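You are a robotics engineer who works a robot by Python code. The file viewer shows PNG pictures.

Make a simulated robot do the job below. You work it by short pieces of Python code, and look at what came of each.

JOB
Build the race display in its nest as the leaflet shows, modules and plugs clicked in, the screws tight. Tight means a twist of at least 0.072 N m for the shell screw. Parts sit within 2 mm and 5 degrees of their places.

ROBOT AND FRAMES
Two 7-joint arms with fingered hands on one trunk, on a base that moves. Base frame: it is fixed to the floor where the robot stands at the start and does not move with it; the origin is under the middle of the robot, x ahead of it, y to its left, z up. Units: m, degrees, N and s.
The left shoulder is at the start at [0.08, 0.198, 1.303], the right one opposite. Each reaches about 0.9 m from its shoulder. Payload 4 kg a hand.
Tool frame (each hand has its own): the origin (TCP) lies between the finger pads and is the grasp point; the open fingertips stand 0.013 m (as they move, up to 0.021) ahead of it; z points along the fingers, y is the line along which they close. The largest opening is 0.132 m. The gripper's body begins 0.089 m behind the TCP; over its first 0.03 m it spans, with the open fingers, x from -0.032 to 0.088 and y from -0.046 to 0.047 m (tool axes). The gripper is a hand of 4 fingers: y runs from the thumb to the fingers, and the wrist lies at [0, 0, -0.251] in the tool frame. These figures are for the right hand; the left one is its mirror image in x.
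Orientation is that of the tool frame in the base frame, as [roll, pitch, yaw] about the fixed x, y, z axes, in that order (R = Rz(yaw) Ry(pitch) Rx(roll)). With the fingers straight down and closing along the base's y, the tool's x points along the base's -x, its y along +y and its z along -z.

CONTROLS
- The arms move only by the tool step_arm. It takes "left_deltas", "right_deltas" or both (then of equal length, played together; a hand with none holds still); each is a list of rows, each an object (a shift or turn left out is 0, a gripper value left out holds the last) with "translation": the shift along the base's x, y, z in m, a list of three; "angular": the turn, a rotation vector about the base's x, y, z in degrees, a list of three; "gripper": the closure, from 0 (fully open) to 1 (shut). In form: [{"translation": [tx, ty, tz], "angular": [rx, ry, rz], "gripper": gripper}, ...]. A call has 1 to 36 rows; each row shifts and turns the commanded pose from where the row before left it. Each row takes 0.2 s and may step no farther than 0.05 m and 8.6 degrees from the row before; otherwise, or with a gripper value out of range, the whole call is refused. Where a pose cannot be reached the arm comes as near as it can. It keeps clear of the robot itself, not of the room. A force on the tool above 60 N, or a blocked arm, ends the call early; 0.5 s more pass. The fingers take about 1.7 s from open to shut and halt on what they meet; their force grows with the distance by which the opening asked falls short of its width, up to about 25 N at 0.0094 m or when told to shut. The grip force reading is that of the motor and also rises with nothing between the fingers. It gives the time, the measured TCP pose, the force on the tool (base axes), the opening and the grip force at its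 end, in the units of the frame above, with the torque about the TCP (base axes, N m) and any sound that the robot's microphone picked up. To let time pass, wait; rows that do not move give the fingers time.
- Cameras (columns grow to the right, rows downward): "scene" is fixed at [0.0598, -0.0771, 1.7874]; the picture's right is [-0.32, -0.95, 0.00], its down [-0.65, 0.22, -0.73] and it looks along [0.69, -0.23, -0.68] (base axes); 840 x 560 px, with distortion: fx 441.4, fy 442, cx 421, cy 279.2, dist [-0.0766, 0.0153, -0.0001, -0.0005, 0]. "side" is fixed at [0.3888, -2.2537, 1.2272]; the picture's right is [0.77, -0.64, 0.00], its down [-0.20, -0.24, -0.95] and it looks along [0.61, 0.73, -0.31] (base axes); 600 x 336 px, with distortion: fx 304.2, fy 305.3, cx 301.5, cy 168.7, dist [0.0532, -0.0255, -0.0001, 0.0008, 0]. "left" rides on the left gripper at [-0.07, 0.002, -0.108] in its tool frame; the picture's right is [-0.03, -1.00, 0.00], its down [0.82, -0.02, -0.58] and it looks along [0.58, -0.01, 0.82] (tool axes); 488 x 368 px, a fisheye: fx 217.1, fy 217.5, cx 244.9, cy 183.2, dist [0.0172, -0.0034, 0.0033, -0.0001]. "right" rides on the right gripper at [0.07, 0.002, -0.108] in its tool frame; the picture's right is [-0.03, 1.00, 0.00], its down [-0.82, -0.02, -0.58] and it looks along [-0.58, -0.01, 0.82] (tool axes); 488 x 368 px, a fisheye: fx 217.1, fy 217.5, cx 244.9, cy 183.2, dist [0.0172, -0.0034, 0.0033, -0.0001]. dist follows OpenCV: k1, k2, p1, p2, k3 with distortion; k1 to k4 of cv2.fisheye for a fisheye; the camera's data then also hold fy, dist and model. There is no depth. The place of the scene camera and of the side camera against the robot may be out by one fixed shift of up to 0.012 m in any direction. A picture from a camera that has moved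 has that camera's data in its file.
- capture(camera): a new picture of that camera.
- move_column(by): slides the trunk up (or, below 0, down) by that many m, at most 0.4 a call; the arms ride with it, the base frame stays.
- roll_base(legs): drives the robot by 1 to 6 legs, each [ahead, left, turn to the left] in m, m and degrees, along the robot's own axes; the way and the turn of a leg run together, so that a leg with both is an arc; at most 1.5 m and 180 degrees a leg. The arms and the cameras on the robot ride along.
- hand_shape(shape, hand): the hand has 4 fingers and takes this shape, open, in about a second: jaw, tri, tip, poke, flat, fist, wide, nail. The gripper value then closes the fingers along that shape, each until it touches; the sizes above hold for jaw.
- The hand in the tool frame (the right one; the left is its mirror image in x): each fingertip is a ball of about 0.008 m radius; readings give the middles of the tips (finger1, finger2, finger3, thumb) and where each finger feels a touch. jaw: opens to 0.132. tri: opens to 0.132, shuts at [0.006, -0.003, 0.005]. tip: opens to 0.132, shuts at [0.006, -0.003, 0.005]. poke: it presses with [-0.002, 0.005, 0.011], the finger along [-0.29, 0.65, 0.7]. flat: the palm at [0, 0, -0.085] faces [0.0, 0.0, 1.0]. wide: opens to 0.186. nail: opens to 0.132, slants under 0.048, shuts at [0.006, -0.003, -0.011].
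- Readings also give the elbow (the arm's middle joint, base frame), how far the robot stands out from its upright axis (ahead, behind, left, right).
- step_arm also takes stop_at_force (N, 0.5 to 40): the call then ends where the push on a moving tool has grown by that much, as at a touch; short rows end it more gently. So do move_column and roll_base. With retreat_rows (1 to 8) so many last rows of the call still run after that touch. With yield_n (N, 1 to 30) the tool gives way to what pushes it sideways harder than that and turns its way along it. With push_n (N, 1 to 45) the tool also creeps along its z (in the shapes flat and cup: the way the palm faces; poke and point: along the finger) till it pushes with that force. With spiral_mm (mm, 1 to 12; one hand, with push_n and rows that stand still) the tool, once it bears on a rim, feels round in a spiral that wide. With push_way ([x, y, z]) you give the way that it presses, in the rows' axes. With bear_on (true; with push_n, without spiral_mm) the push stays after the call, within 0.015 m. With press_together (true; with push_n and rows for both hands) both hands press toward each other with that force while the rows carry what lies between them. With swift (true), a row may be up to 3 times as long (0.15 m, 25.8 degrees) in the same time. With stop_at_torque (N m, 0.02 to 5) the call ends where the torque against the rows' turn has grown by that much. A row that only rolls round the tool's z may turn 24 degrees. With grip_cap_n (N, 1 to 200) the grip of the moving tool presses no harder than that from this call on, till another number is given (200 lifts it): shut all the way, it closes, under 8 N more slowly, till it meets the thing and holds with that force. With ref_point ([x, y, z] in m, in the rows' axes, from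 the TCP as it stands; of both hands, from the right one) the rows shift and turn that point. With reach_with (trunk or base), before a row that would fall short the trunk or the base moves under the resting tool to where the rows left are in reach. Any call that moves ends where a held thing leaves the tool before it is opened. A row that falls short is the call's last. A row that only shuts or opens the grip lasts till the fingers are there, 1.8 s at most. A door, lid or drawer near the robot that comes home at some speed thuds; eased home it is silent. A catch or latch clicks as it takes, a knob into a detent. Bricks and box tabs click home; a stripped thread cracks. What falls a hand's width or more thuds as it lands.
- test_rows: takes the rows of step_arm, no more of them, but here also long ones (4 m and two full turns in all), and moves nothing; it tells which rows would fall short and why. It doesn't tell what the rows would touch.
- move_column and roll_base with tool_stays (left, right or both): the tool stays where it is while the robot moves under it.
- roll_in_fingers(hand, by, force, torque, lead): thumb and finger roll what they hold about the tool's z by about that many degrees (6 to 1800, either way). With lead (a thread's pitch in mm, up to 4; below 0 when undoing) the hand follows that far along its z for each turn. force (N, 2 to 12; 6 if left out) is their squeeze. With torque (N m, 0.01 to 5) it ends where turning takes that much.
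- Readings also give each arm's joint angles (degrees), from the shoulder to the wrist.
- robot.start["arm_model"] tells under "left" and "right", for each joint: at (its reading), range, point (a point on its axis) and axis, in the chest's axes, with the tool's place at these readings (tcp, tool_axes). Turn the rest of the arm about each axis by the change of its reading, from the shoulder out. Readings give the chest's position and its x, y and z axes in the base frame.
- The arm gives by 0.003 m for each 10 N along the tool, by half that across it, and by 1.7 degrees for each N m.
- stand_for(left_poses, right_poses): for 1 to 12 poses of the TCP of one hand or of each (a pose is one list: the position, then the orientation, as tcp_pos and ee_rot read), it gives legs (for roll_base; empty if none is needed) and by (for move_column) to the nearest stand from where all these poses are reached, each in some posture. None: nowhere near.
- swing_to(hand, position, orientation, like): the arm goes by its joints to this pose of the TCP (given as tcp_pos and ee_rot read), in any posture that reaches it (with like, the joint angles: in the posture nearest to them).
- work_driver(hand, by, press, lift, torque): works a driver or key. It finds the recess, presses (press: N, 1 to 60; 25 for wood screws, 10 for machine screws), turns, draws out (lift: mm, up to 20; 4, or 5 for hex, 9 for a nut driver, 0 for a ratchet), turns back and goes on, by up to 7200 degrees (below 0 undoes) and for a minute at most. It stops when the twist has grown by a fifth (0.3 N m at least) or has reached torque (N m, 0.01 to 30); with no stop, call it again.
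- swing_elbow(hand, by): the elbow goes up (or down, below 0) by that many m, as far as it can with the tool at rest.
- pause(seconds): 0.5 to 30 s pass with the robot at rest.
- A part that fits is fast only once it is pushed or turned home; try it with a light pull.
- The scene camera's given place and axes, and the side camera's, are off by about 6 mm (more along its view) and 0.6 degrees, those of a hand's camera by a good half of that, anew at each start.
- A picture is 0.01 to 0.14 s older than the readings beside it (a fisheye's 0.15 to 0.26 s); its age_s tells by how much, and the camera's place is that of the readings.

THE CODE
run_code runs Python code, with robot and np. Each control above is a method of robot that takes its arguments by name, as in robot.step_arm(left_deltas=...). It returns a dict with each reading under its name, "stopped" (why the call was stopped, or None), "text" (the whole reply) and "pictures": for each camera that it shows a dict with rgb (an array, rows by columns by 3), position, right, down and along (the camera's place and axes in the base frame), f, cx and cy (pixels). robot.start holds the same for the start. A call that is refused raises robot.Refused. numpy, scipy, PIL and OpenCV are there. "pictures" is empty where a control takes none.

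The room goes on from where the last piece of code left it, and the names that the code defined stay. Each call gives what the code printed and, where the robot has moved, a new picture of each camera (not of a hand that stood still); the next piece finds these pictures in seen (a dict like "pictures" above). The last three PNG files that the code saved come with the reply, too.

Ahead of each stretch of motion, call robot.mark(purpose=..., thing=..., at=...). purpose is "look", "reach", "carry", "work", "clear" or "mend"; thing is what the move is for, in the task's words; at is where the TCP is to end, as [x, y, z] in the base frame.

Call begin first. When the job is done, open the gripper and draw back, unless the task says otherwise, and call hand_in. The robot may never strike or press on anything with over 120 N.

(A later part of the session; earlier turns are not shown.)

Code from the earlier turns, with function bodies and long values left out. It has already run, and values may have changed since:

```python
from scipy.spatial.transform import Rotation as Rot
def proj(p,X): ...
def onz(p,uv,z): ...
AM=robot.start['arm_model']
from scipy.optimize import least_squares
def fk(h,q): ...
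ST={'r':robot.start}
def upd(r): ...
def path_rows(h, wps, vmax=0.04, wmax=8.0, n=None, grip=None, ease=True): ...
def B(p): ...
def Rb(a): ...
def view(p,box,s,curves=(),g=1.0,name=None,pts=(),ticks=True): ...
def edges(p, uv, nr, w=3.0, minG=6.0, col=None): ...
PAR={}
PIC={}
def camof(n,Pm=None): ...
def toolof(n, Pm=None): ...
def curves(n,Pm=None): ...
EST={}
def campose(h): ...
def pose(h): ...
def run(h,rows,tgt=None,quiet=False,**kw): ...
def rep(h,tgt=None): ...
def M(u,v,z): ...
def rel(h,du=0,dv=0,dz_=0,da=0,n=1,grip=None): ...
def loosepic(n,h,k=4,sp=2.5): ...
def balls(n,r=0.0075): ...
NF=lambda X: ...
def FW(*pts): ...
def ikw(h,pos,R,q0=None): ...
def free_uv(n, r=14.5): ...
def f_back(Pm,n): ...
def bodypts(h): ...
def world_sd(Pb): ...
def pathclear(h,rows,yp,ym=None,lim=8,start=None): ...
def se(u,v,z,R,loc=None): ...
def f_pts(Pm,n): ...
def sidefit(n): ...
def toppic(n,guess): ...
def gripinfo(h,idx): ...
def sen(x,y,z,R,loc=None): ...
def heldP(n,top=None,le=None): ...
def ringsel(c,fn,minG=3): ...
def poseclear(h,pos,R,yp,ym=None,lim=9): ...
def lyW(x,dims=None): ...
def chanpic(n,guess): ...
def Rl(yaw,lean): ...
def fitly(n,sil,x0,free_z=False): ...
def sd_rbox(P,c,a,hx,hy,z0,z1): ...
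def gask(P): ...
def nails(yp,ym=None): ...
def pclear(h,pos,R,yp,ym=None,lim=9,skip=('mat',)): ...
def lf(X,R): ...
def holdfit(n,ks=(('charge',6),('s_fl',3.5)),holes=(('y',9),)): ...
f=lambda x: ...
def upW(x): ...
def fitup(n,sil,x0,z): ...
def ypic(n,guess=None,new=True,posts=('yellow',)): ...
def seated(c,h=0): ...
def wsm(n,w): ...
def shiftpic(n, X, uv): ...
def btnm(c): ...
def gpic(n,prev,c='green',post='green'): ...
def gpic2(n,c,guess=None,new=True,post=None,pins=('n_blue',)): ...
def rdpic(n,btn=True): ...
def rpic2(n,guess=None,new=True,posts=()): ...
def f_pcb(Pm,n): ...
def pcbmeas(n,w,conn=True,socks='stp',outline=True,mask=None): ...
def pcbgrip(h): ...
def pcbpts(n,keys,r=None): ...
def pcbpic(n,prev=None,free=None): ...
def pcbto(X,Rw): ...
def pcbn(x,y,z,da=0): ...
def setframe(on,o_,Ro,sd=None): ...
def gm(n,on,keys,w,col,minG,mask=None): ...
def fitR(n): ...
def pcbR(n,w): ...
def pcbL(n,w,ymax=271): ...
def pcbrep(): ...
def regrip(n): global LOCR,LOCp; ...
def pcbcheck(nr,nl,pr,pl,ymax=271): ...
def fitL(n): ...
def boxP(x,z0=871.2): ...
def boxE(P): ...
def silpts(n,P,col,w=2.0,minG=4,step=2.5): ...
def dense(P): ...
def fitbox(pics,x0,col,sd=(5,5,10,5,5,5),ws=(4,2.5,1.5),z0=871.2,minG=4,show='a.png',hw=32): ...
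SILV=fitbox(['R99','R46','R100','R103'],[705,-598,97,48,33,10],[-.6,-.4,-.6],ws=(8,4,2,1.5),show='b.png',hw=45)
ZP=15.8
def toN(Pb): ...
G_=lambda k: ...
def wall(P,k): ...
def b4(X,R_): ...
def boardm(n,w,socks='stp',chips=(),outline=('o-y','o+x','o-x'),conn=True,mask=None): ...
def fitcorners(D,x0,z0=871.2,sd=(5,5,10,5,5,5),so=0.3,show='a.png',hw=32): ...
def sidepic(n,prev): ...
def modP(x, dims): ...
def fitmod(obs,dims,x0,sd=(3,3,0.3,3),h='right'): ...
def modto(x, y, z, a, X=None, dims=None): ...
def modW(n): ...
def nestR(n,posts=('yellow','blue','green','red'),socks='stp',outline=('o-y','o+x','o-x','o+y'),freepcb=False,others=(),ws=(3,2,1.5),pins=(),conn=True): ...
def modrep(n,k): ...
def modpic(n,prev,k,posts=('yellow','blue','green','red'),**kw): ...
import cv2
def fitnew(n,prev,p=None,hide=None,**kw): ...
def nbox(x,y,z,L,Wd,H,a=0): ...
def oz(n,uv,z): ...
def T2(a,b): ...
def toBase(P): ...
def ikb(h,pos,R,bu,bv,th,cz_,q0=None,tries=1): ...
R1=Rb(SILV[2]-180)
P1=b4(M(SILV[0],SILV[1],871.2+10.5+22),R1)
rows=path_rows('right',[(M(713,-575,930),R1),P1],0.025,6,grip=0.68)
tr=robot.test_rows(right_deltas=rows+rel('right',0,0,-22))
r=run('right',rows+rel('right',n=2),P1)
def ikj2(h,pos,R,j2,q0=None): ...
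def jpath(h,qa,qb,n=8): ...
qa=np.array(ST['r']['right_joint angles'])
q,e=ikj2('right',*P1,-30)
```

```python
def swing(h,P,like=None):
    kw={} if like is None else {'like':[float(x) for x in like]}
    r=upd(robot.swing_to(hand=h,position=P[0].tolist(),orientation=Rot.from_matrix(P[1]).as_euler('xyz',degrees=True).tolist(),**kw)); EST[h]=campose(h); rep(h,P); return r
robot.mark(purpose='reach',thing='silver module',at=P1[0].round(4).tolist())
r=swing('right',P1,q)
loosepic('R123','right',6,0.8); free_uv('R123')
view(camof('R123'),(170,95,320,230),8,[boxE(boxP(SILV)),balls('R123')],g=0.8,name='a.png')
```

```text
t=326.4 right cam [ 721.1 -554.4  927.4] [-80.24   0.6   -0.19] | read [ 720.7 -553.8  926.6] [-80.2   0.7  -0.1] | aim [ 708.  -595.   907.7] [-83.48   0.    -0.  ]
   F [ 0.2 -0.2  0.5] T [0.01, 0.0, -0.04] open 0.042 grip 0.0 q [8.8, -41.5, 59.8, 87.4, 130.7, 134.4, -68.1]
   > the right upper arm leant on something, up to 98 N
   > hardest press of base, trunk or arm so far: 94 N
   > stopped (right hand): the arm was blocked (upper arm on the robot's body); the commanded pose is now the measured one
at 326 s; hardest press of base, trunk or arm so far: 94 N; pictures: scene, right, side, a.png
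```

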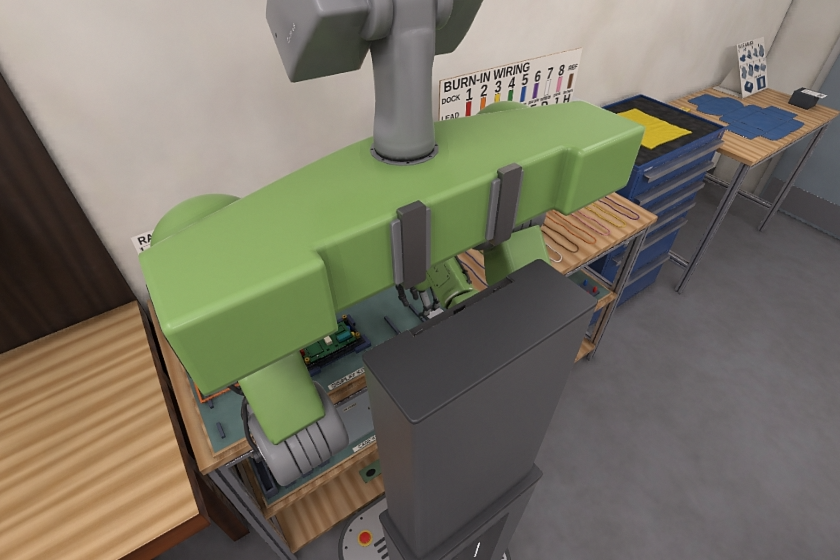

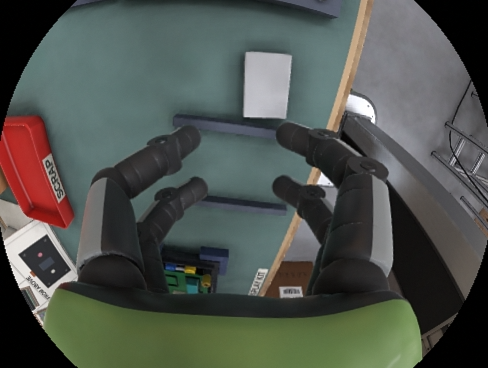

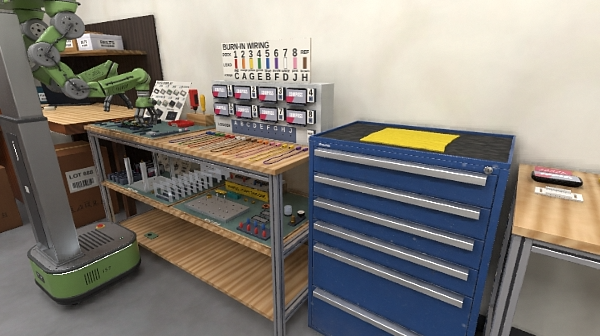

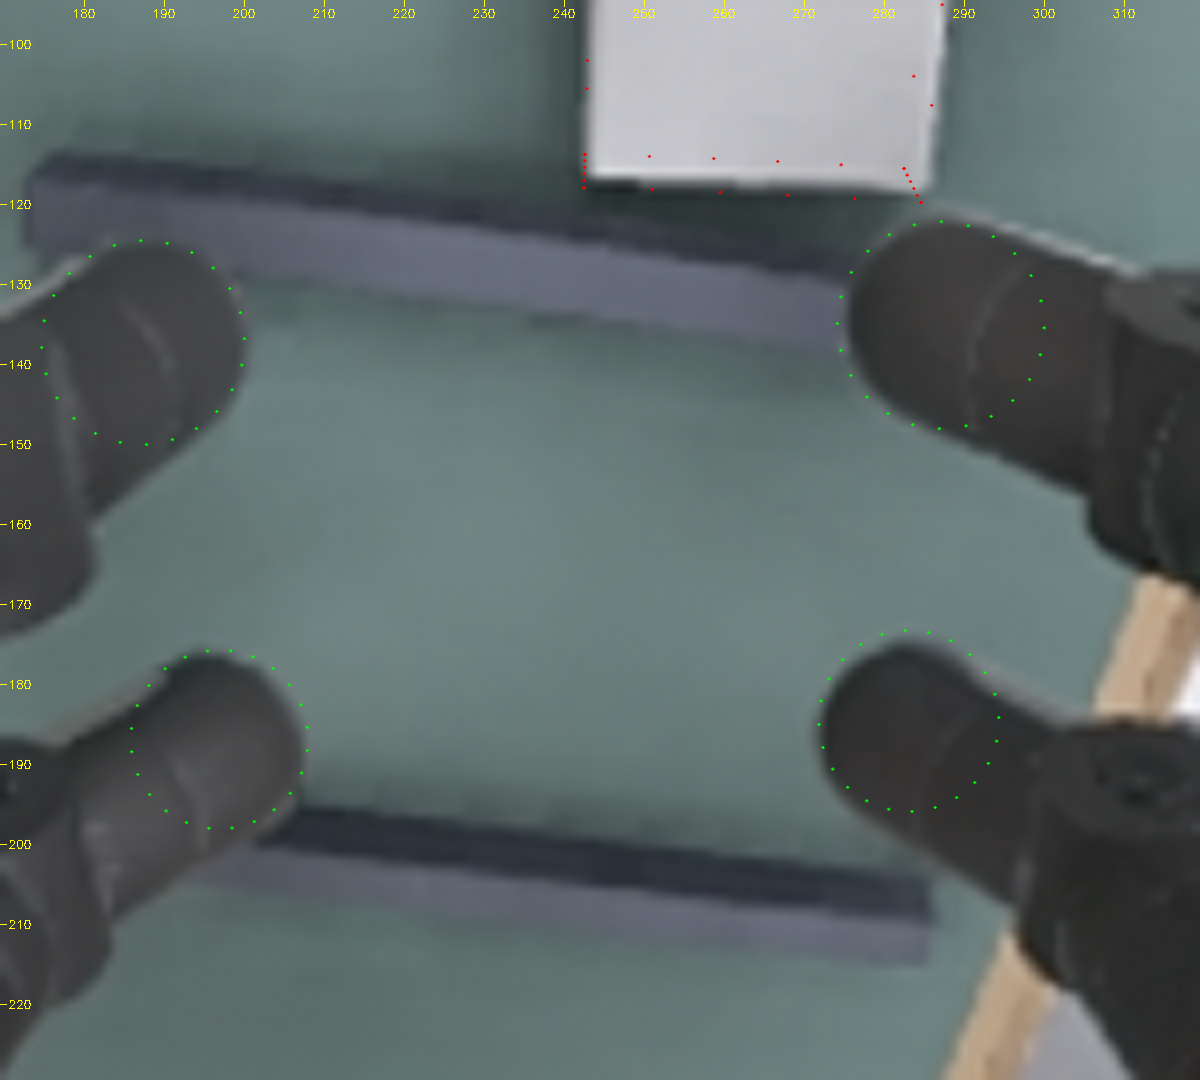

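```python
robot.mark(purpose='mend',thing='silver module',at=pose('right')[0].round(4).tolist())
r=upd(robot.roll_base(legs=[[-0.05,-0.15,0]],tool_stays='both'))
for h in ('right','left'): EST[h]=campose(h); rep(h)
print(r['robot x, y, heading'],B(np.array(r['chest position'])))
loosepic('R124','right',6,0.8); free_uv('R124')
view(camof('R124'),(190,35,340,170),8,[boxE(boxP(SILV)),balls('R124')],g=0.8,name='a.png')
```

```text
t=330.4 right cam [ 720.3 -550.5  926.9] [-80.47   0.61  -0.19] | read [ 720.1 -551.   924.7] [-80.4   0.6  -0.2]
   F [0.6 0.2 0.2] T [-0.02, 0.01, -0.01] open 0.042 grip 0.1 q [-18.3, -25.1, 53.4, 78.9, 129.1, 136.7, -42.6]
   > the right upper arm leant on something, up to 47 N
   > hardest press of base, trunk or arm so far: 94 N
t=330.4 left cam [ 789.7 -111.9  973.2] [-90.17  -0.1   -0.02] | read [ 790.7 -111.7  972.6] [-90.2  -0.2   0. ]
   F [-0.8 -0.7  0.4] T [0.0, 0.01, -0.02] open 0.1322 grip 0.0 q [21.5, -9.1, 57.9, 60.9, 125.0, 141.6, -76.9]
   > the right upper arm leant on something, up to 47 N
   > hardest press of base, trunk or arm so far: 94 N
[0.4338, -0.3608, 15.8] [ 0.3163 -0.4644  1.4042]
at 330 s; hardest press of base, trunk or arm so far: 94 N; pictures: scene, left, side, a.png
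```

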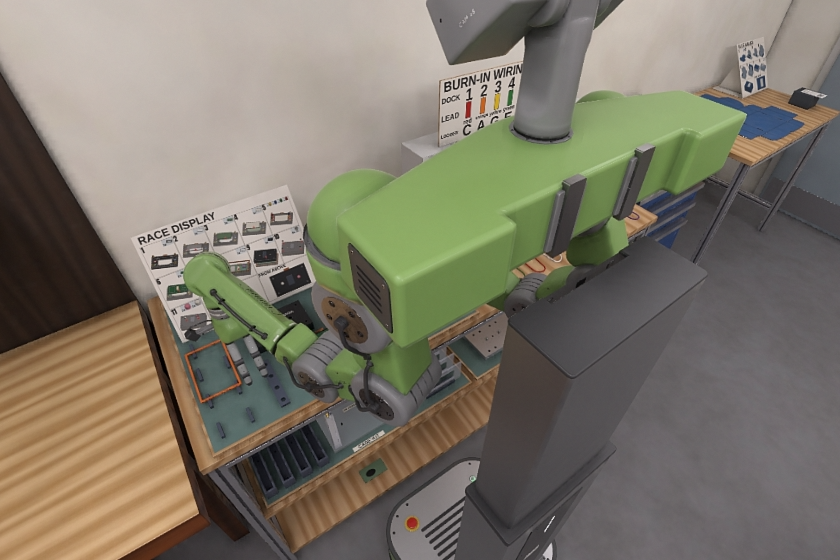

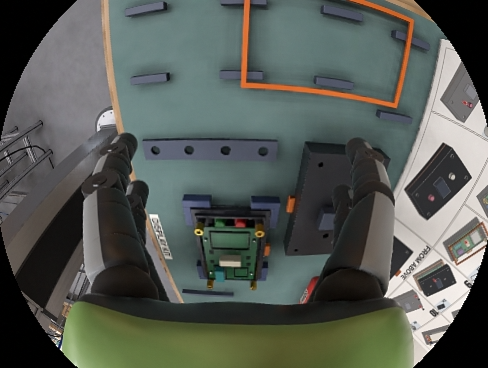

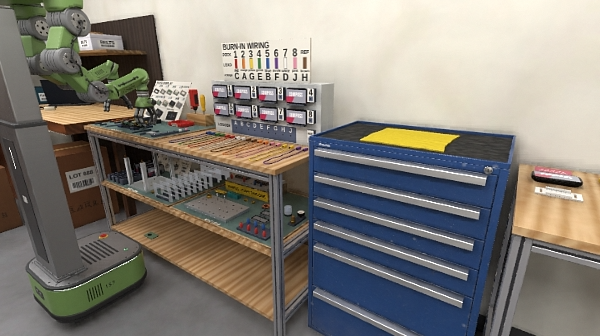

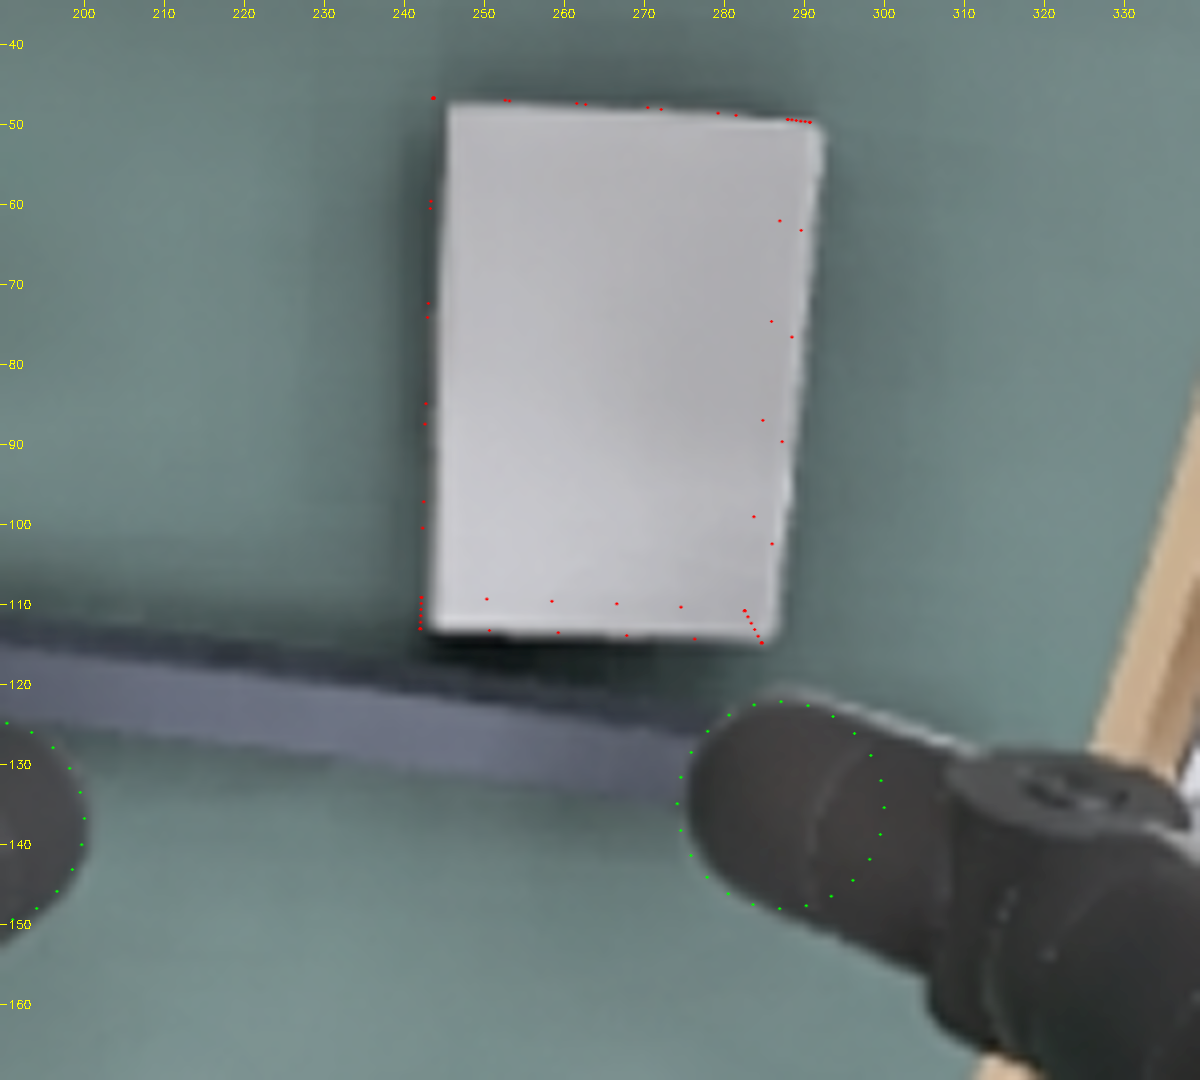

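```python
def topfit(pics,x0,z0=871.2,col=[-.6,-.5,-.6],sides=(0,1,2,3),sd=(5,5,10,3,3,1.0),so=0.5,minG=8,ws=(3,1.5)):
    x=np.array(x0,float); x00=x.copy(); offs=np.zeros((len(pics),2)); E=[(1,3),(3,7),(7,5),(5,1)]
    for w in ws:
        S=[]
        for j,n in enumerate(pics):
            q=camof(n); P=boxP(x,z0); c=proj(q,P[1::2].mean(0))[0]
            for k in sides if not isinstance(sides,dict) else sides[n]:
                f=np.linspace(0.12,0.88,12); uv=proj(q,P[E[k][0]]+np.outer(f,P[E[k][1]]-P[E[k][0]]))+offs[j]; tg=np.gradient(uv,axis=0); nr=np.c_[-tg[:,1],tg[:,0]]; nr/=np.linalg.norm(nr,axis=1)[:,None]
                if np.dot(nr[6],uv[6]-c)<0: nr=-nr
                e,ok=edges(PIC[n],uv,nr,w,minG,col)
                if 'fm' in PIC[n]: ok&=~PIC[n]['fm'][np.clip(uv[:,1].round().astype(int),0,367),np.clip(uv[:,0].round().astype(int),0,487)]
                if ok.any(): S.append((j,n,k,f[ok],e[ok],nr[ok]))
        def fn(y):
            P=boxP(y[:6],z0); o=y[6:].reshape(-1,2)
            return np.concatenate([np.sum((proj(camof(n),P[E[k][0]]+np.outer(f,P[E[k][1]]-P[E[k][0]]))+o[j]-e)*nr,1)/0.4 for j,n,k,f,e,nr in S]+[(y[:6]-x00)/np.array(sd),y[6:]/so])
        s=least_squares(fn,np.r_[x,offs.ravel()],loss='soft_l1'); x=s.x[:6]; offs=s.x[6:].reshape(-1,2)
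    print('box',np.round(x,2),'offs',np.round(offs,1).tolist(),'n',[(n,k,len(f)) for j,n,k,f,e,nr in S],'rms',np.round(np.std(s.fun)*0.4,2)); return x
for n in ['R121','R122','R123','R124']: topfit([n],SILV,sd=(5,5,10,3,3,0.01),so=0.01,ws=(4,2,1.5))
SV=topfit(['R124'],SILV,sd=(5,5,10,3,3,0.01),so=0.01,ws=(4,2,1.5))
```

```text
box [ 707.8  -595.09   96.7    47.71   31.68   10.25] offs [[-0.0, 0.0]] n [('R121', 0, 12), ('R121', 1, 12), ('R121', 2, 12), ('R121', 3, 12)] rms 0.14
box [ 708.56 -595.33   96.75   47.55   31.62   10.25] offs [[-0.0, 0.0]] n [('R122', 0, 12), ('R122', 1, 12), ('R122', 2, 12), ('R122', 3, 12)] rms 0.16
box [ 707.73 -596.16   96.5    48.1    31.93   10.25] offs [[-0.0, -0.0]] n [('R123', 0, 12), ('R123', 1, 12), ('R123', 2, 12), ('R123', 3, 12)] rms 0.15
box [ 706.79 -595.08   96.95   48.05   31.77   10.25] offs [[0.0, -0.0]] n [('R124', 0, 12), ('R124', 1, 12), ('R124', 2, 12), ('R124', 3, 12)] rms 0.18
box [ 706.79 -595.08   96.95   48.05   31.77   10.25] offs [[0.0, -0.0]] n [('R124', 0, 12), ('R124', 1, 12), ('R124', 2, 12), ('R124', 3, 12)] rms 0.18
at 330 s; hardest press of base, trunk or arm so far: 94 N; pictures: none, as the robot has not moved
```

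```python
SILV=np.array([707.4,-595.4,96.7,47.9,31.75,10.25]); R1=Rb(SILV[2]-180)
P0=b4(M(SILV[0]+1,SILV[1]+3,871.2+10.5+22),R1); P1=b4(M(SILV[0],SILV[1],871.2+10.5+4.5),R1)
robot.mark(purpose='reach',thing='silver module',at=P1[0].round(4).tolist())
rows=path_rows('right',[P0,P1],0.014,6,grip=0.68)
r=run('right',rows+rel('right',n=2),P1)
loosepic('R125','right',6,0.8); free_uv('R125')
SV=topfit(['R125'],SILV,sd=(5,5,10,0.2,0.2,1.5),so=0.01,ws=(4,2,1.5),sides=(1,2,3))
t,R=toolof('R125'); print('in tool',np.round((boxP(SV)[1::2].mean(0)-t)@R*1000,1))
view(camof('R125'),(170,95,320,230),8,[boxE(boxP(SV)),balls('R125')],g=0.8,name='a.png')
```

```text
t=332.1 right cam [ 707.2 -596.3  889.9] [-83.3    0.28  -0.12] | read [ 705.8 -595.5  889.2] [-83.4   0.3   0. ] | aim [ 707.4 -595.4  890.2] [-83.3   0.   -0. ]
   F [ 0.4 -0.4  1.1] T [0.03, -0.03, 0.02] open 0.042 grip 0.0 q [-11.7, -28.5, 48.0, 81.8, 135.6, 126.5, -39.6]
   > left_mean force: [-0.34, 0.07, 0.2]
   > right_mean force: [0.35, 0.09, 0.12]
   > hardest press of base, trunk or arm so far: 94 N
box [ 707.95 -595.19   96.79   47.9    31.7     9.33] offs [[0.0, -0.0]] n [('R125', 1, 12), ('R125', 2, 12), ('R125', 3, 12)] rms 0.2
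in tool [-0.9 -0.9  9.4]
at 332 s; hardest press of base, trunk or arm so far: 94 N; pictures: scene, right, side, a.png
```

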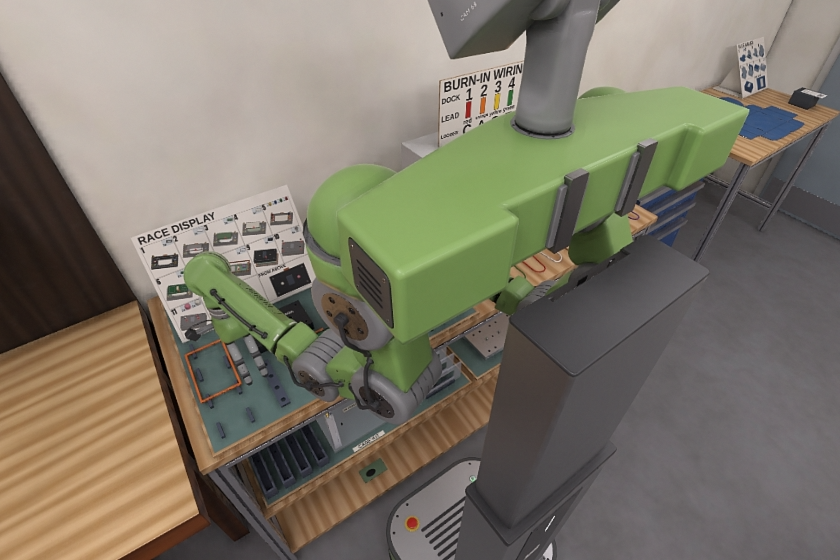

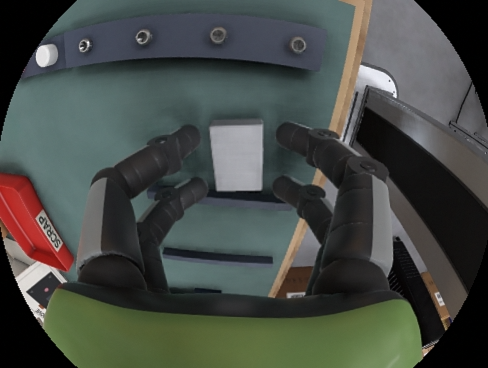

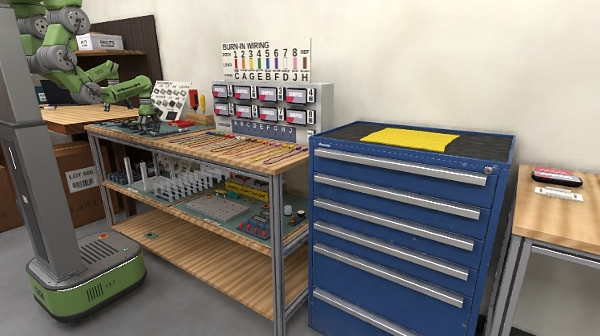

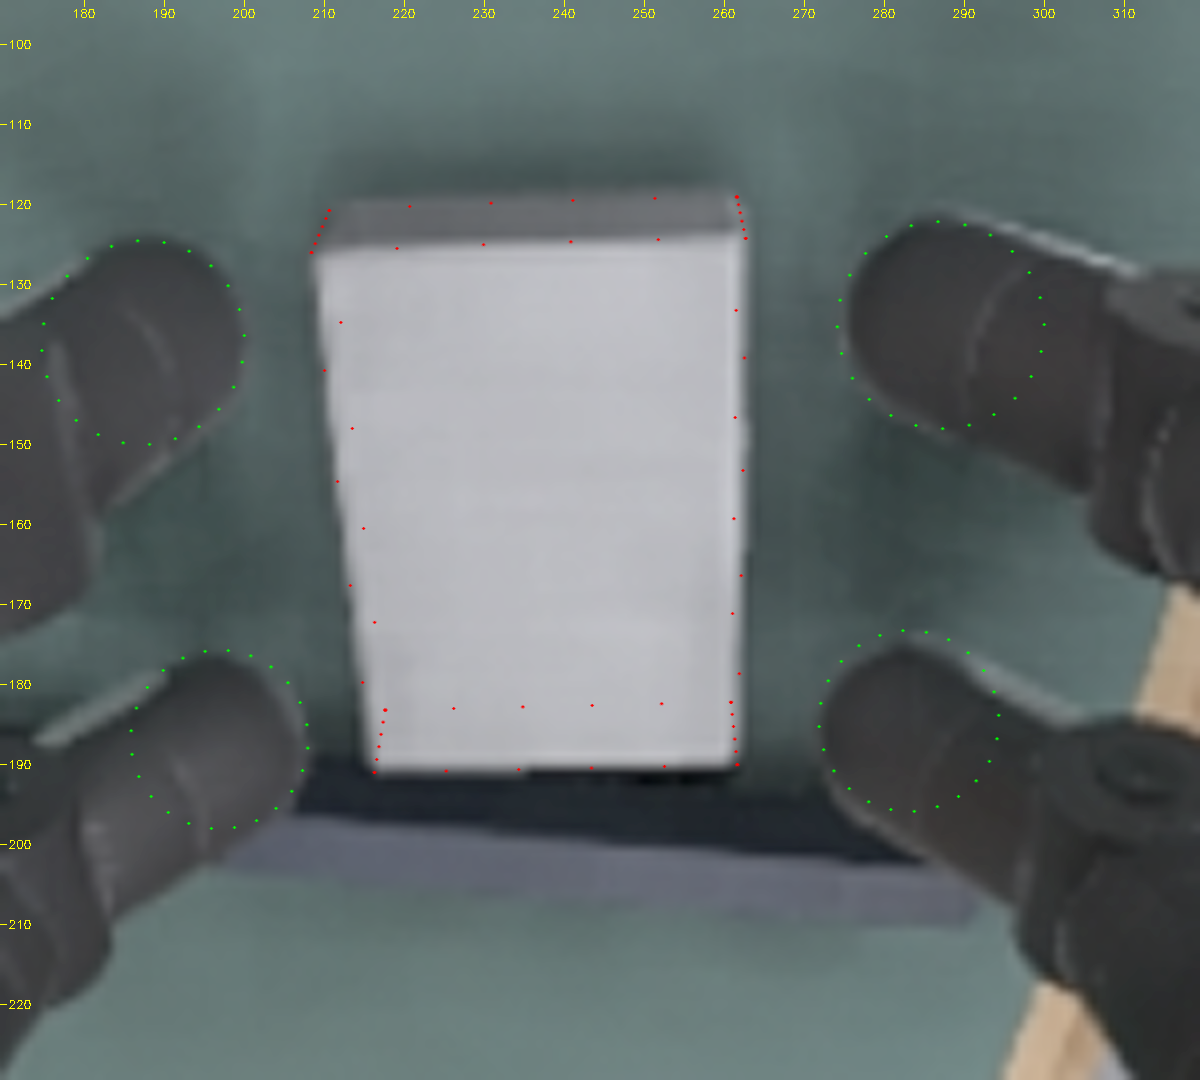

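```python
robot.mark(purpose='reach',thing='silver module',at=(pose('right')[0]+M(1.4,1.0,-5.2)).round(4).tolist())
r=run('right',rel('right',1.4,1.0,-5.2,n=3)+rel('right',n=1),None,stop_at_force=2)
r=run('right',rel('right',n=1,grip=1.0)+rel('right',n=2),None,grip_cap_n=6)
gripinfo('right',range(4))
loosepic('R126','right',6,0.8); free_uv('R126')
SV=topfit(['R126'],SILV,sd=(5,5,10,0.2,0.2,1.5),so=0.01,ws=(4,2,1.5),sides=(1,2,3))
t,R=toolof('R126'); print('in tool',np.round((boxP(SV)[1::2].mean(0)-t)@R*1000,1))
view(camof('R126'),(170,95,320,230),8,[boxE(boxP(SV)),balls('R126')],g=0.8,name='a.png')
```

```text
t=333.1 right cam [ 708.3 -595.5  884.8] [-83.25   0.15  -0.03] | read [ 709.1 -595.4  884.8] [-83.3   0.3   0. ]
   F [ 0.3  0.2 -0.1] T [0.02, -0.02, -0.04] open 0.042 grip 0.0 q [-11.8, -27.6, 47.1, 81.2, 136.3, 125.3, -38.9]
   > hardest press of base, trunk or arm so far: 94 N
t=334.5 right cam [ 708.2 -595.6  885. ] [-83.27   0.14  -0.  ] | read [ 708.9 -595.5  885. ] [-83.4   0.3   0. ]
   F [ 0.7 -1.2  0.2] T [0.0, 0.02, -0.01] open 0.026 grip 5.9 q [-11.8, -27.7, 47.1, 81.3, 136.3, 125.3, -38.8]
   > left_mean force: [0.08, 0.04, 0.05]
   > right_mean force: [0.0, -0.11, 0.08]
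   > right_touch: [[0.0189, 0.0178, 0.0047], [-0.018, 0.0162, 0.0056], [-0.0187, -0.0161, 0.0045], [0.018, -0.0142, 0.0041]]
   > hardest press of base, trunk or arm so far: 94 N
  tip [17.9 23.8  5.8] touch [18.9 17.8  4.7] vec in bench [ 6.1 -0.3  1.1]
  tip [-18.1  21.8   3.8] touch [-18.   16.2   5.6] vec in bench [ 5.6  0.6 -1.8]
  tip [-18.5 -21.7   5. ] touch [-18.7 -16.1   4.5] vec in bench [-5.6 -0.5  0.5]
  tip [ 18.3 -19.5   6.1] touch [ 18.  -14.2   4.1] vec in bench [-5.3 -0.3  2. ]
box [ 706.64 -596.16   93.93   47.9    31.76   10.4 ] offs [[-0.0, 0.0]] n [('R126', 1, 6), ('R126', 2, 12), ('R126', 3, 5)] rms 0.16
in tool [0.4 1.6 3.4]
at 335 s; hardest press of base, trunk or arm so far: 94 N; pictures: scene, right, side, a.png
```

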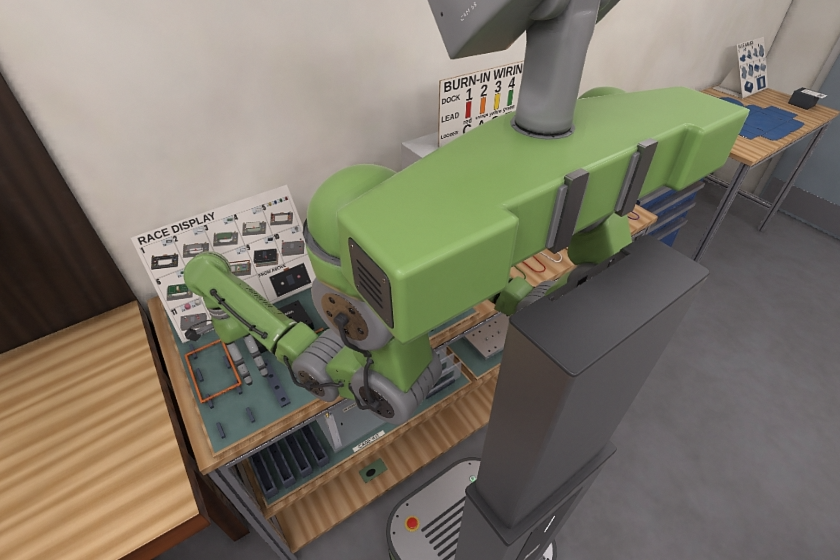

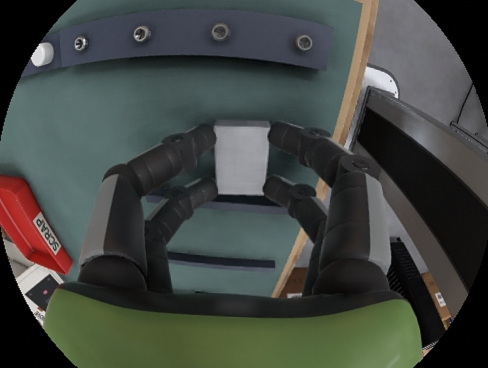

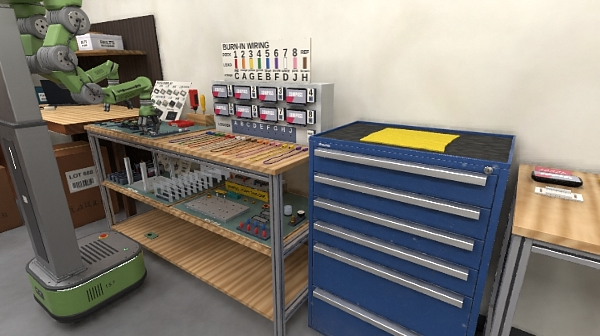

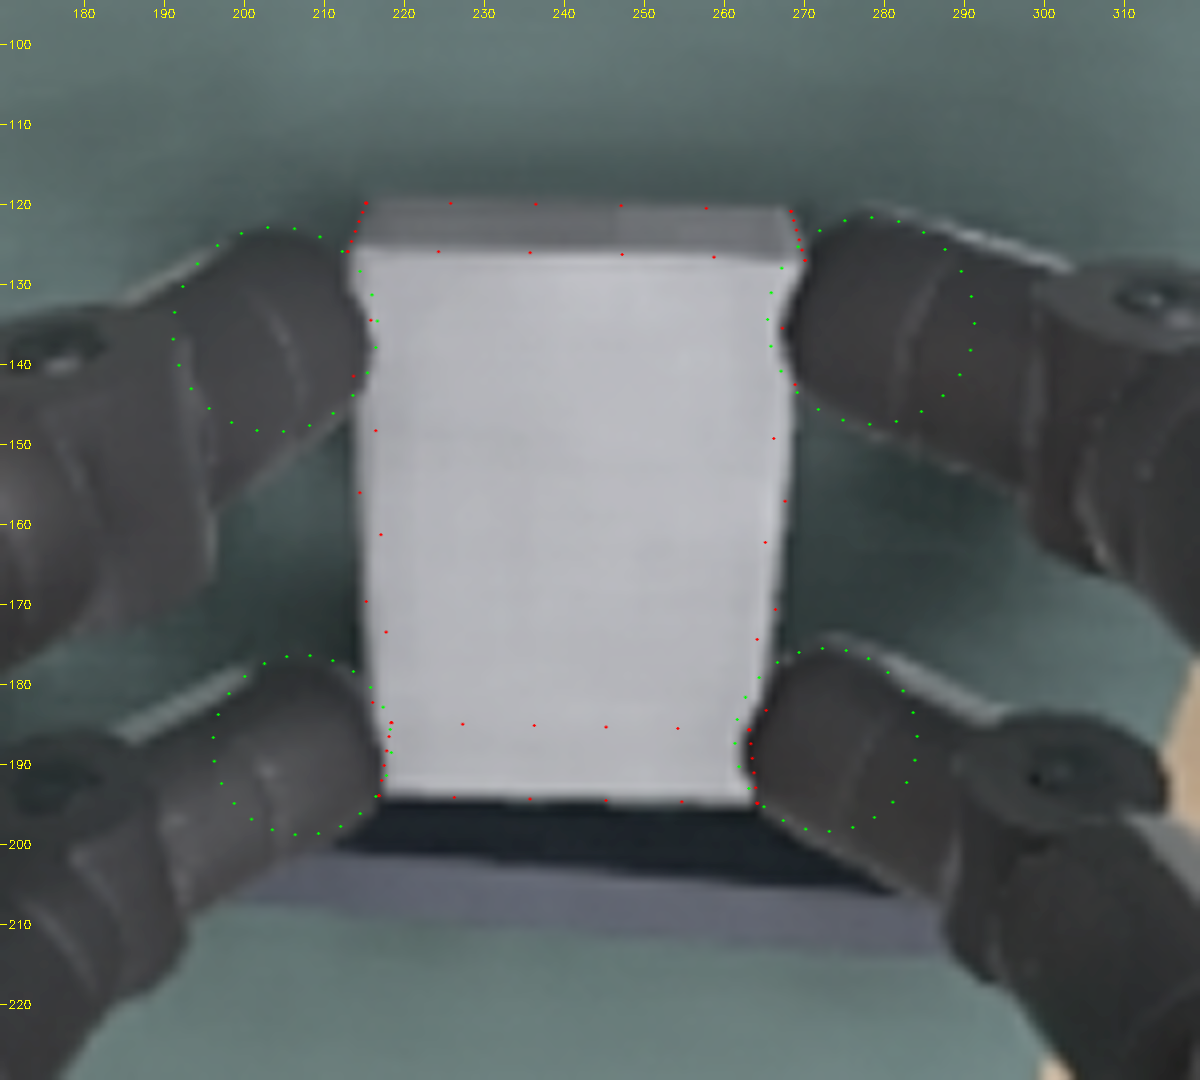

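```python
MD=(47.9,31.75,10.3); MX=np.array([0.4,1.6,3.4,2.8])
t,R=pose('right'); P1=modto(0,40.3,ZP+2.9+8,180); P0=modto(0,40.3,ZP+2.9+30,180)
rows=path_rows('right',[(t+[0,0,0.02],R),(M(735,-520,945),Rb(-108)),(M(768,-320,952),Rb(-168)),P0,P1],0.035,8)
print(len(rows),pathclear('right',rows,21.7,lim=10))
tr=robot.test_rows(right_deltas=rows); print(tr['text'][:200]); print(ikw('right',*P1))
robot.mark(purpose='carry',thing='silver module',at=P1[0].round(4).tolist())
r=run('right',rows+rel('right',n=2),P1)
loosepic('R127','right',6,2.0); free_uv('R127')
view(camof('R127'),(150,70,330,270),6,[boxE(modW('R127')),np.vstack(list(curves('pcb').values())),np.vstack(list(curves('front').values()))],g=0.6,name='a.png')
```

```text
15 {'mat': (8.8, 0, 0), 'conn': (2.9, 14, 0), 'post': (7.2, 14, 0), 'walls': (8.7, 14, 0)}
every row is in reach
right fingertips at the last pose, as now bent (base frame): [[0.796, -0.024, 0.916], [0.831, -0.015, 0.916], [0.845, -0.057, 0.916], [0.81, -0.065, 0.915]]
(array([-45.8,  34. ,  14.6,  45.4, 141.8, 115.2,  95.4]), np.float64(0.0))
t=338.8 right cam [ 776.8 -269.5  922.3] [-177.8    -0.17    0.08] | read [ 777.  -268.7  921.1] [-177.8   -0.1    0.1] | aim [ 777.4 -267.   922. ] [-177.72    0.     -0.  ]
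   F [-0.2 -0.1 -0.2] T [0.02, -0.01, 0.0] open 0.0259 grip 6.0 q [-45.8, 35.0, 9.2, 52.0, 139.9, 118.6, 93.6]
   > left_mean force: [-0.07, 0.03, 0.03]
   > right_mean force: [-0.14, 0.07, -0.07]
   > right_touch: [[0.0193, 0.0183, 0.0055], [-0.0179, 0.0168, 0.0049], [-0.0194, -0.0166, 0.0048], [0.0177, -0.0143, 0.0055]]
   > hardest press of base, trunk or arm so far: 94 N
at 339 s; hardest press of base, trunk or arm so far: 94 N; pictures: scene, right, side, a.png
```

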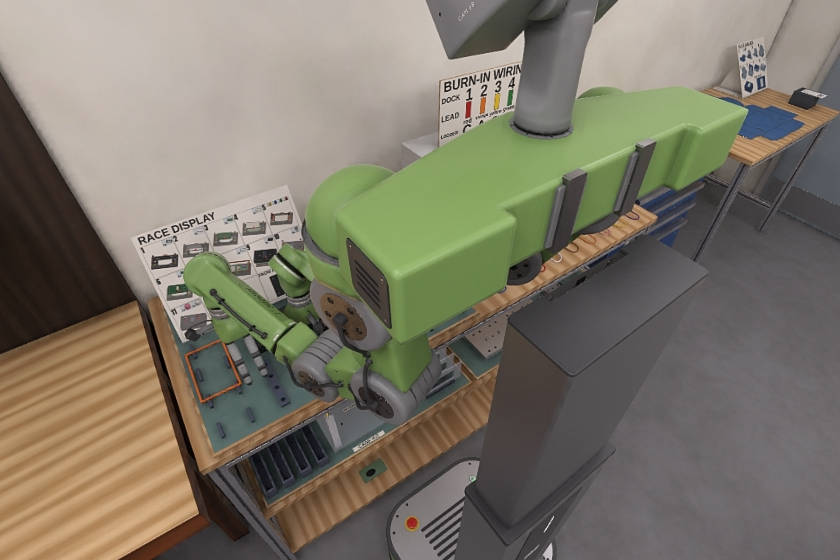

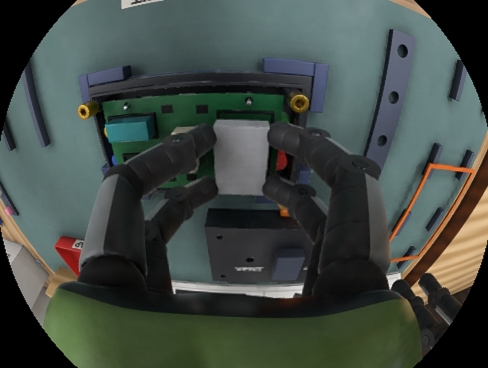

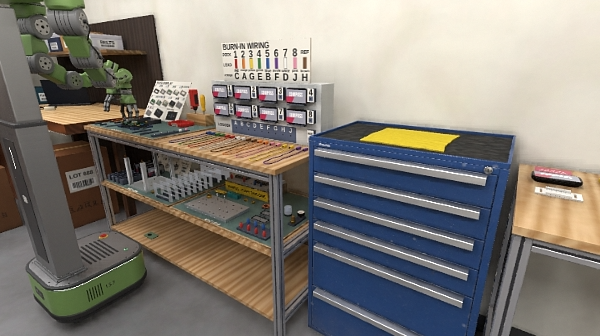

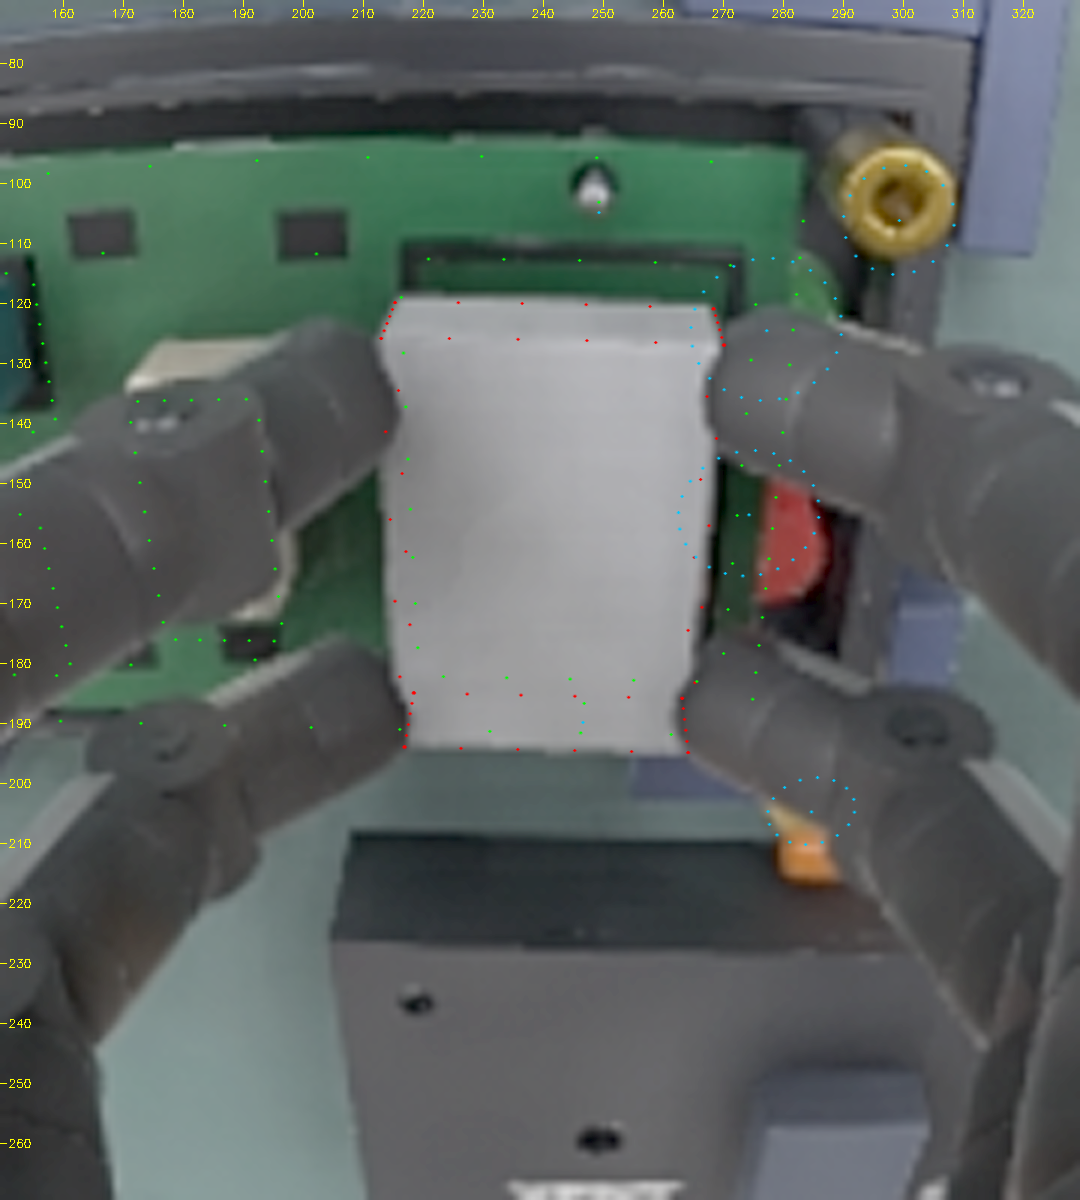

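```python
def shiftto(n,X,uv):
    # shift the picture's pose sideways so that X projects to uv
    q=camof(n); P=onz(q,np.array([uv],float),X[2])[0]; d=(X-P)*1000
    for i in range(2): PAR[f'pic.{n}.{i}']+=d[i]
shiftto('R127',FW((-36.2,70.1,32.2))[0],(299.3,103))
n='R127'; q=camof(n); H=cv2.convexHull(proj(q,dense(modW(n))).astype(np.float32)).astype(np.int32); m=np.zeros((368,488),np.uint8); cv2.fillConvexPoly(m,H,1); PIC[n]['fm']|=cv2.dilate(m,np.ones((5,5),np.uint8))>0
nestR(n,posts=('yellow','green'),socks='st',outline=('o-x','o+x'),conn=False); modrep(n,'s')
def prof(n,Pa,Pb,Pa2,Pb2,N=60,M_=10):
    # mean luminance along lines from a to b (nest coords), averaged between line 1 and line 2
    q=camof(n); im=PIC[n]['f32']; out=[]
    for f in np.linspace(0,1,M_):
        a=np.array(Pa)*(1-f)+np.array(Pa2)*f; b=np.array(Pb)*(1-f)+np.array(Pb2)*f
        uv=proj(q,FW(*np.linspace(a,b,N))).astype(np.float32); out.append(cv2.remap(im,uv[:,0][None],uv[:,1][None],cv2.INTER_CUBIC)[0])
    return np.linspace(Pa,Pb,N),np.mean(out,0)@[.299,.587,.114]
def cross(s,y):
    # half-level crossings round the darkest spot
    i=np.argmin(y); out=[]
    for d in (-1,1):
        j=i; seg=y[i::d] if d==1 else y[i::-1]; ss=s[i::d] if d==1 else s[i::-1]
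        g=np.diff(seg); k=np.argmax(g); lo=max(k-4,0); hi=min(k+5,len(g)); w=np.maximum(g[lo:hi],0)**2; out.append(round(float(np.sum(w*(ss[lo:hi]+ss[lo+1:hi+1])/2)/w.sum()),2))
    return out
zr=ZP+2.9
S,y=prof(n,(-30,27,zr),(-21.5,27,zr),(-30,38,zr),(-21.5,38,zr)); print('near wall',cross(S[:,0],y),np.round(y[::3]))
S,y=prof(n,(-30,46,zr),(-21.5,46,zr),(-30,55,zr),(-21.5,55,zr)); print('near wall',cross(S[:,0],y),np.round(y[::3]))
S,y=prof(n,(-23,18,zr),(-23,27,zr),(-20.5,18,zr),(-20.5,27,zr)); print('-y wall',cross(S[:,1],y),np.round(y[::3]))
S,y=prof(n,(-23,54,zr),(-23,63,zr),(-20.5,54,zr),(-20.5,63,zr)); print('+y wall',cross(S[:,1],y),np.round(y[::3]))
print(NF(camof(n)['position']))
view(camof(n),(200,90,310,140),14,[boxE(modW(n)),np.vstack(list(curves('pcb').values())),np.vstack(list(curves('front').values()))],g=0.6,name='a.png')
```

```text
pic.R127 0=1.49(0.29) 1=0.47(0.34) 2=1.54(0.34) 3=-0.02(0.12) 4=-0.03(0.12) 5=0.06(0.09)
med|r| 0.3 bad: [(('R127', 'front', 'pc_green'), 1.5), (('R127', 'pcb', 's+y'), 1.3), (('R127', 'pcb', 's-y'), -0.7), (('R127', 'pcb', 't-y'), -0.9)]
module bottom centre [ 0.95 37.8  28.6 ] offset to socket [ 0.95 -2.5  12.7 ] long axis -180.0 bottom z [12.8 12.9 12.7 12.8]
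near wall [-26.28, -24.25] [48. 47. 47. 46. 45. 47. 46. 41. 35. 25. 17. 12. 13. 18. 25. 28. 26. 26. 24. 23.]
near wall [-26.98, -24.43] [52. 51. 50. 50. 52. 53. 50. 42. 33. 29. 26. 22. 21. 28. 33. 34. 34. 33. 32. 31.]
-y wall [20.98, 23.03] [38. 39. 38. 38. 39. 41. 34. 24. 17. 16. 19. 22. 26. 28. 27. 27. 26. 24. 23. 23.]
+y wall [56.0, 58.18] [33. 32. 33. 32. 27. 18. 16. 16. 18. 26. 36. 41. 41. 41. 40. 41. 41. 40. 41. 43.]
[-65.1  39.3 152.9]
at 339 s; hardest press of base, trunk or arm so far: 94 N; pictures: a.png
```

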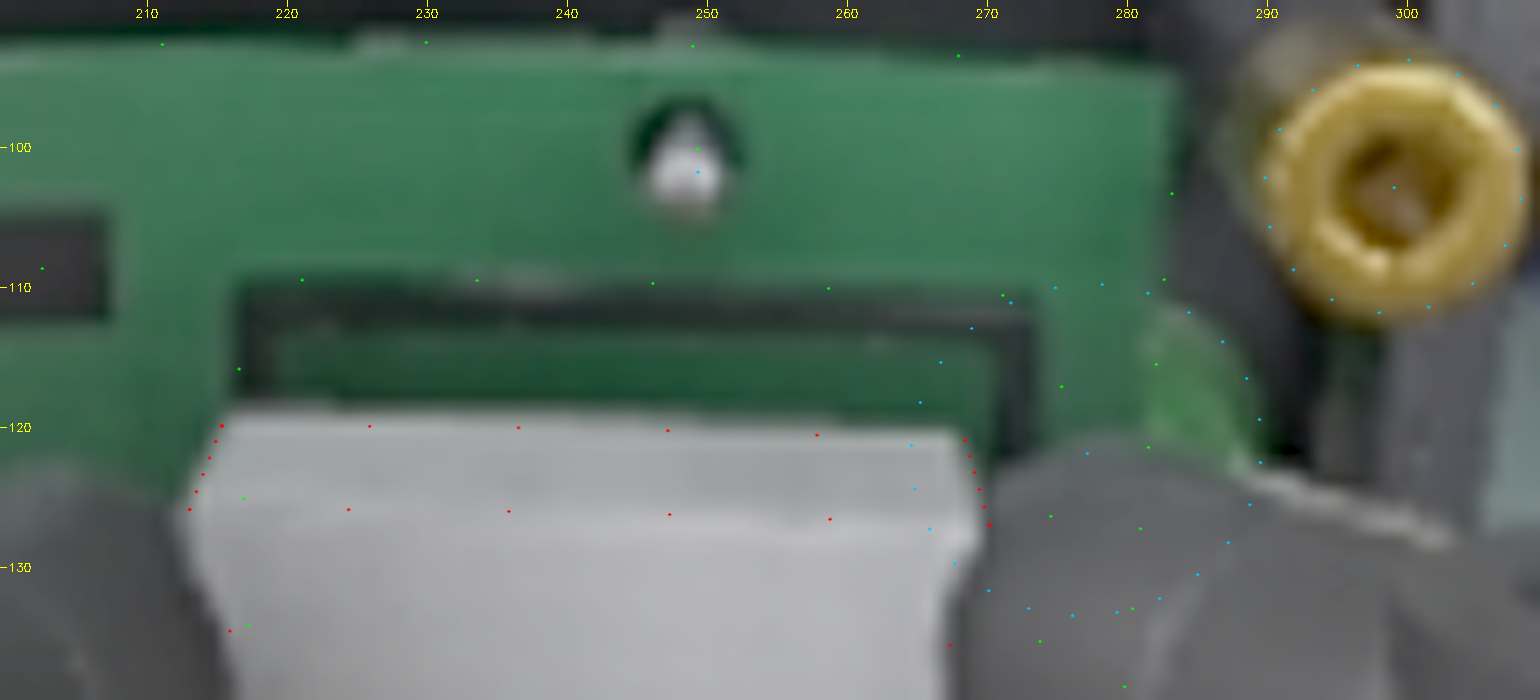

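```python
robot.mark(purpose='carry',thing='silver module',at=(pose('right')[0]+M(-0.4,1.75,-6.5)).round(4).tolist())
r=run('right',rel('right',-0.4,1.75,-6.5,da=0.4,n=3)+rel('right',n=2),None,stop_at_force=2)
n='R128'; modpic(n,'R127','s',posts=('yellow','green'),socks='st',outline=('o-x','o+x'),conn=False)
def sprof(n):
    S,y=prof(n,(-30,27,zr),(-21.5,27,zr),(-30,38,zr),(-21.5,38,zr)); print('near wall',cross(S[:,0],y),np.round(y[::3]))
    S,y=prof(n,(-30,46,zr),(-21.5,46,zr),(-30,55,zr),(-21.5,55,zr)); print('near wall',cross(S[:,0],y),np.round(y[::3]))
    S,y=prof(n,(-5,18,zr),(-5,27,zr),(5,18,zr),(5,27,zr)); print('-y wall',cross(S[:,1],y),np.round(y[::3]))
    S,y=prof(n,(-5,54,zr),(-5,63,zr),(5,54,zr),(5,63,zr)); print('+y wall',cross(S[:,1],y),np.round(y[::3]))
sprof(n)
view(camof(n),(195,95,310,205),11,[boxE(modW(n))],g=0.55,name='a.png')
```

```text
t=340.0 right cam [ 776.7 -267.1  915.1] [-177.33   -0.23    0.21] | read [ 777.3 -266.1  914.6] [-177.3   -0.2    0.1]
   F [-0.4  1.2 -0.1] T [0.01, -0.01, 0.02] open 0.0259 grip 6.4 q [-46.0, 36.2, 7.9, 50.6, 141.1, 116.4, 94.5]
   > left_mean force: [-0.02, 0.32, -0.08]
   > right_mean force: [-0.18, -0.09, 0.4]
   > right_touch: [[0.0185, 0.0184, 0.0056], [-0.0181, 0.0154, 0.0051], [-0.0195, -0.0156, 0.0049], [0.0176, -0.0131, 0.0049]]
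   > hardest press of base, trunk or arm so far: 94 N
pic.R128 0=1.39(0.28) 1=1.17(0.32) 2=1.85(0.32) 3=-0.03(0.12) 4=-0.03(0.12) 5=0.08(0.09)
med|r| 0.32 bad: [(('R128', 'front', 'pc_green'), 1.6), (('R128', 'pcb', 't-y'), -0.8), (('R128', 'pcb', 's-y'), -0.9), (('R128', 'pcb', 't-x'), -0.6)]
module bottom centre [ 0.97 40.9  21.75] offset to socket [0.97 0.6  5.85] long axis -179.52 bottom z [6.  6.1 5.8 5.9]
near wall [-26.25, -22.37] [ 48.  47.  46.  45.  45.  45.  44.  41.  35.  25.  17.  14.  15.  18.  17.  16.  25.  52.  98. 135.]
near wall [-26.69, -22.21] [ 51.  50.  50.  50.  50.  49.  47.  41.  30.  21.  16.  11.  15.  24.  29.  29.  32.  50.  92. 134.]
-y wall [20.95, 22.32] [29. 28. 29. 29. 29. 29. 25. 16. 17. 33. 54. 72. 81. 81. 82. 82. 84. 86. 87. 89.]
+y wall [58.41, 62.61] [136. 135. 133. 132. 132. 133. 135. 133. 116.  86.  45.  12.   3.   4.   6.   8.   9.  11.  14.  24.]
at 340 s; hardest press of base, trunk or arm so far: 94 N; pictures: scene, right, side, a.png
```

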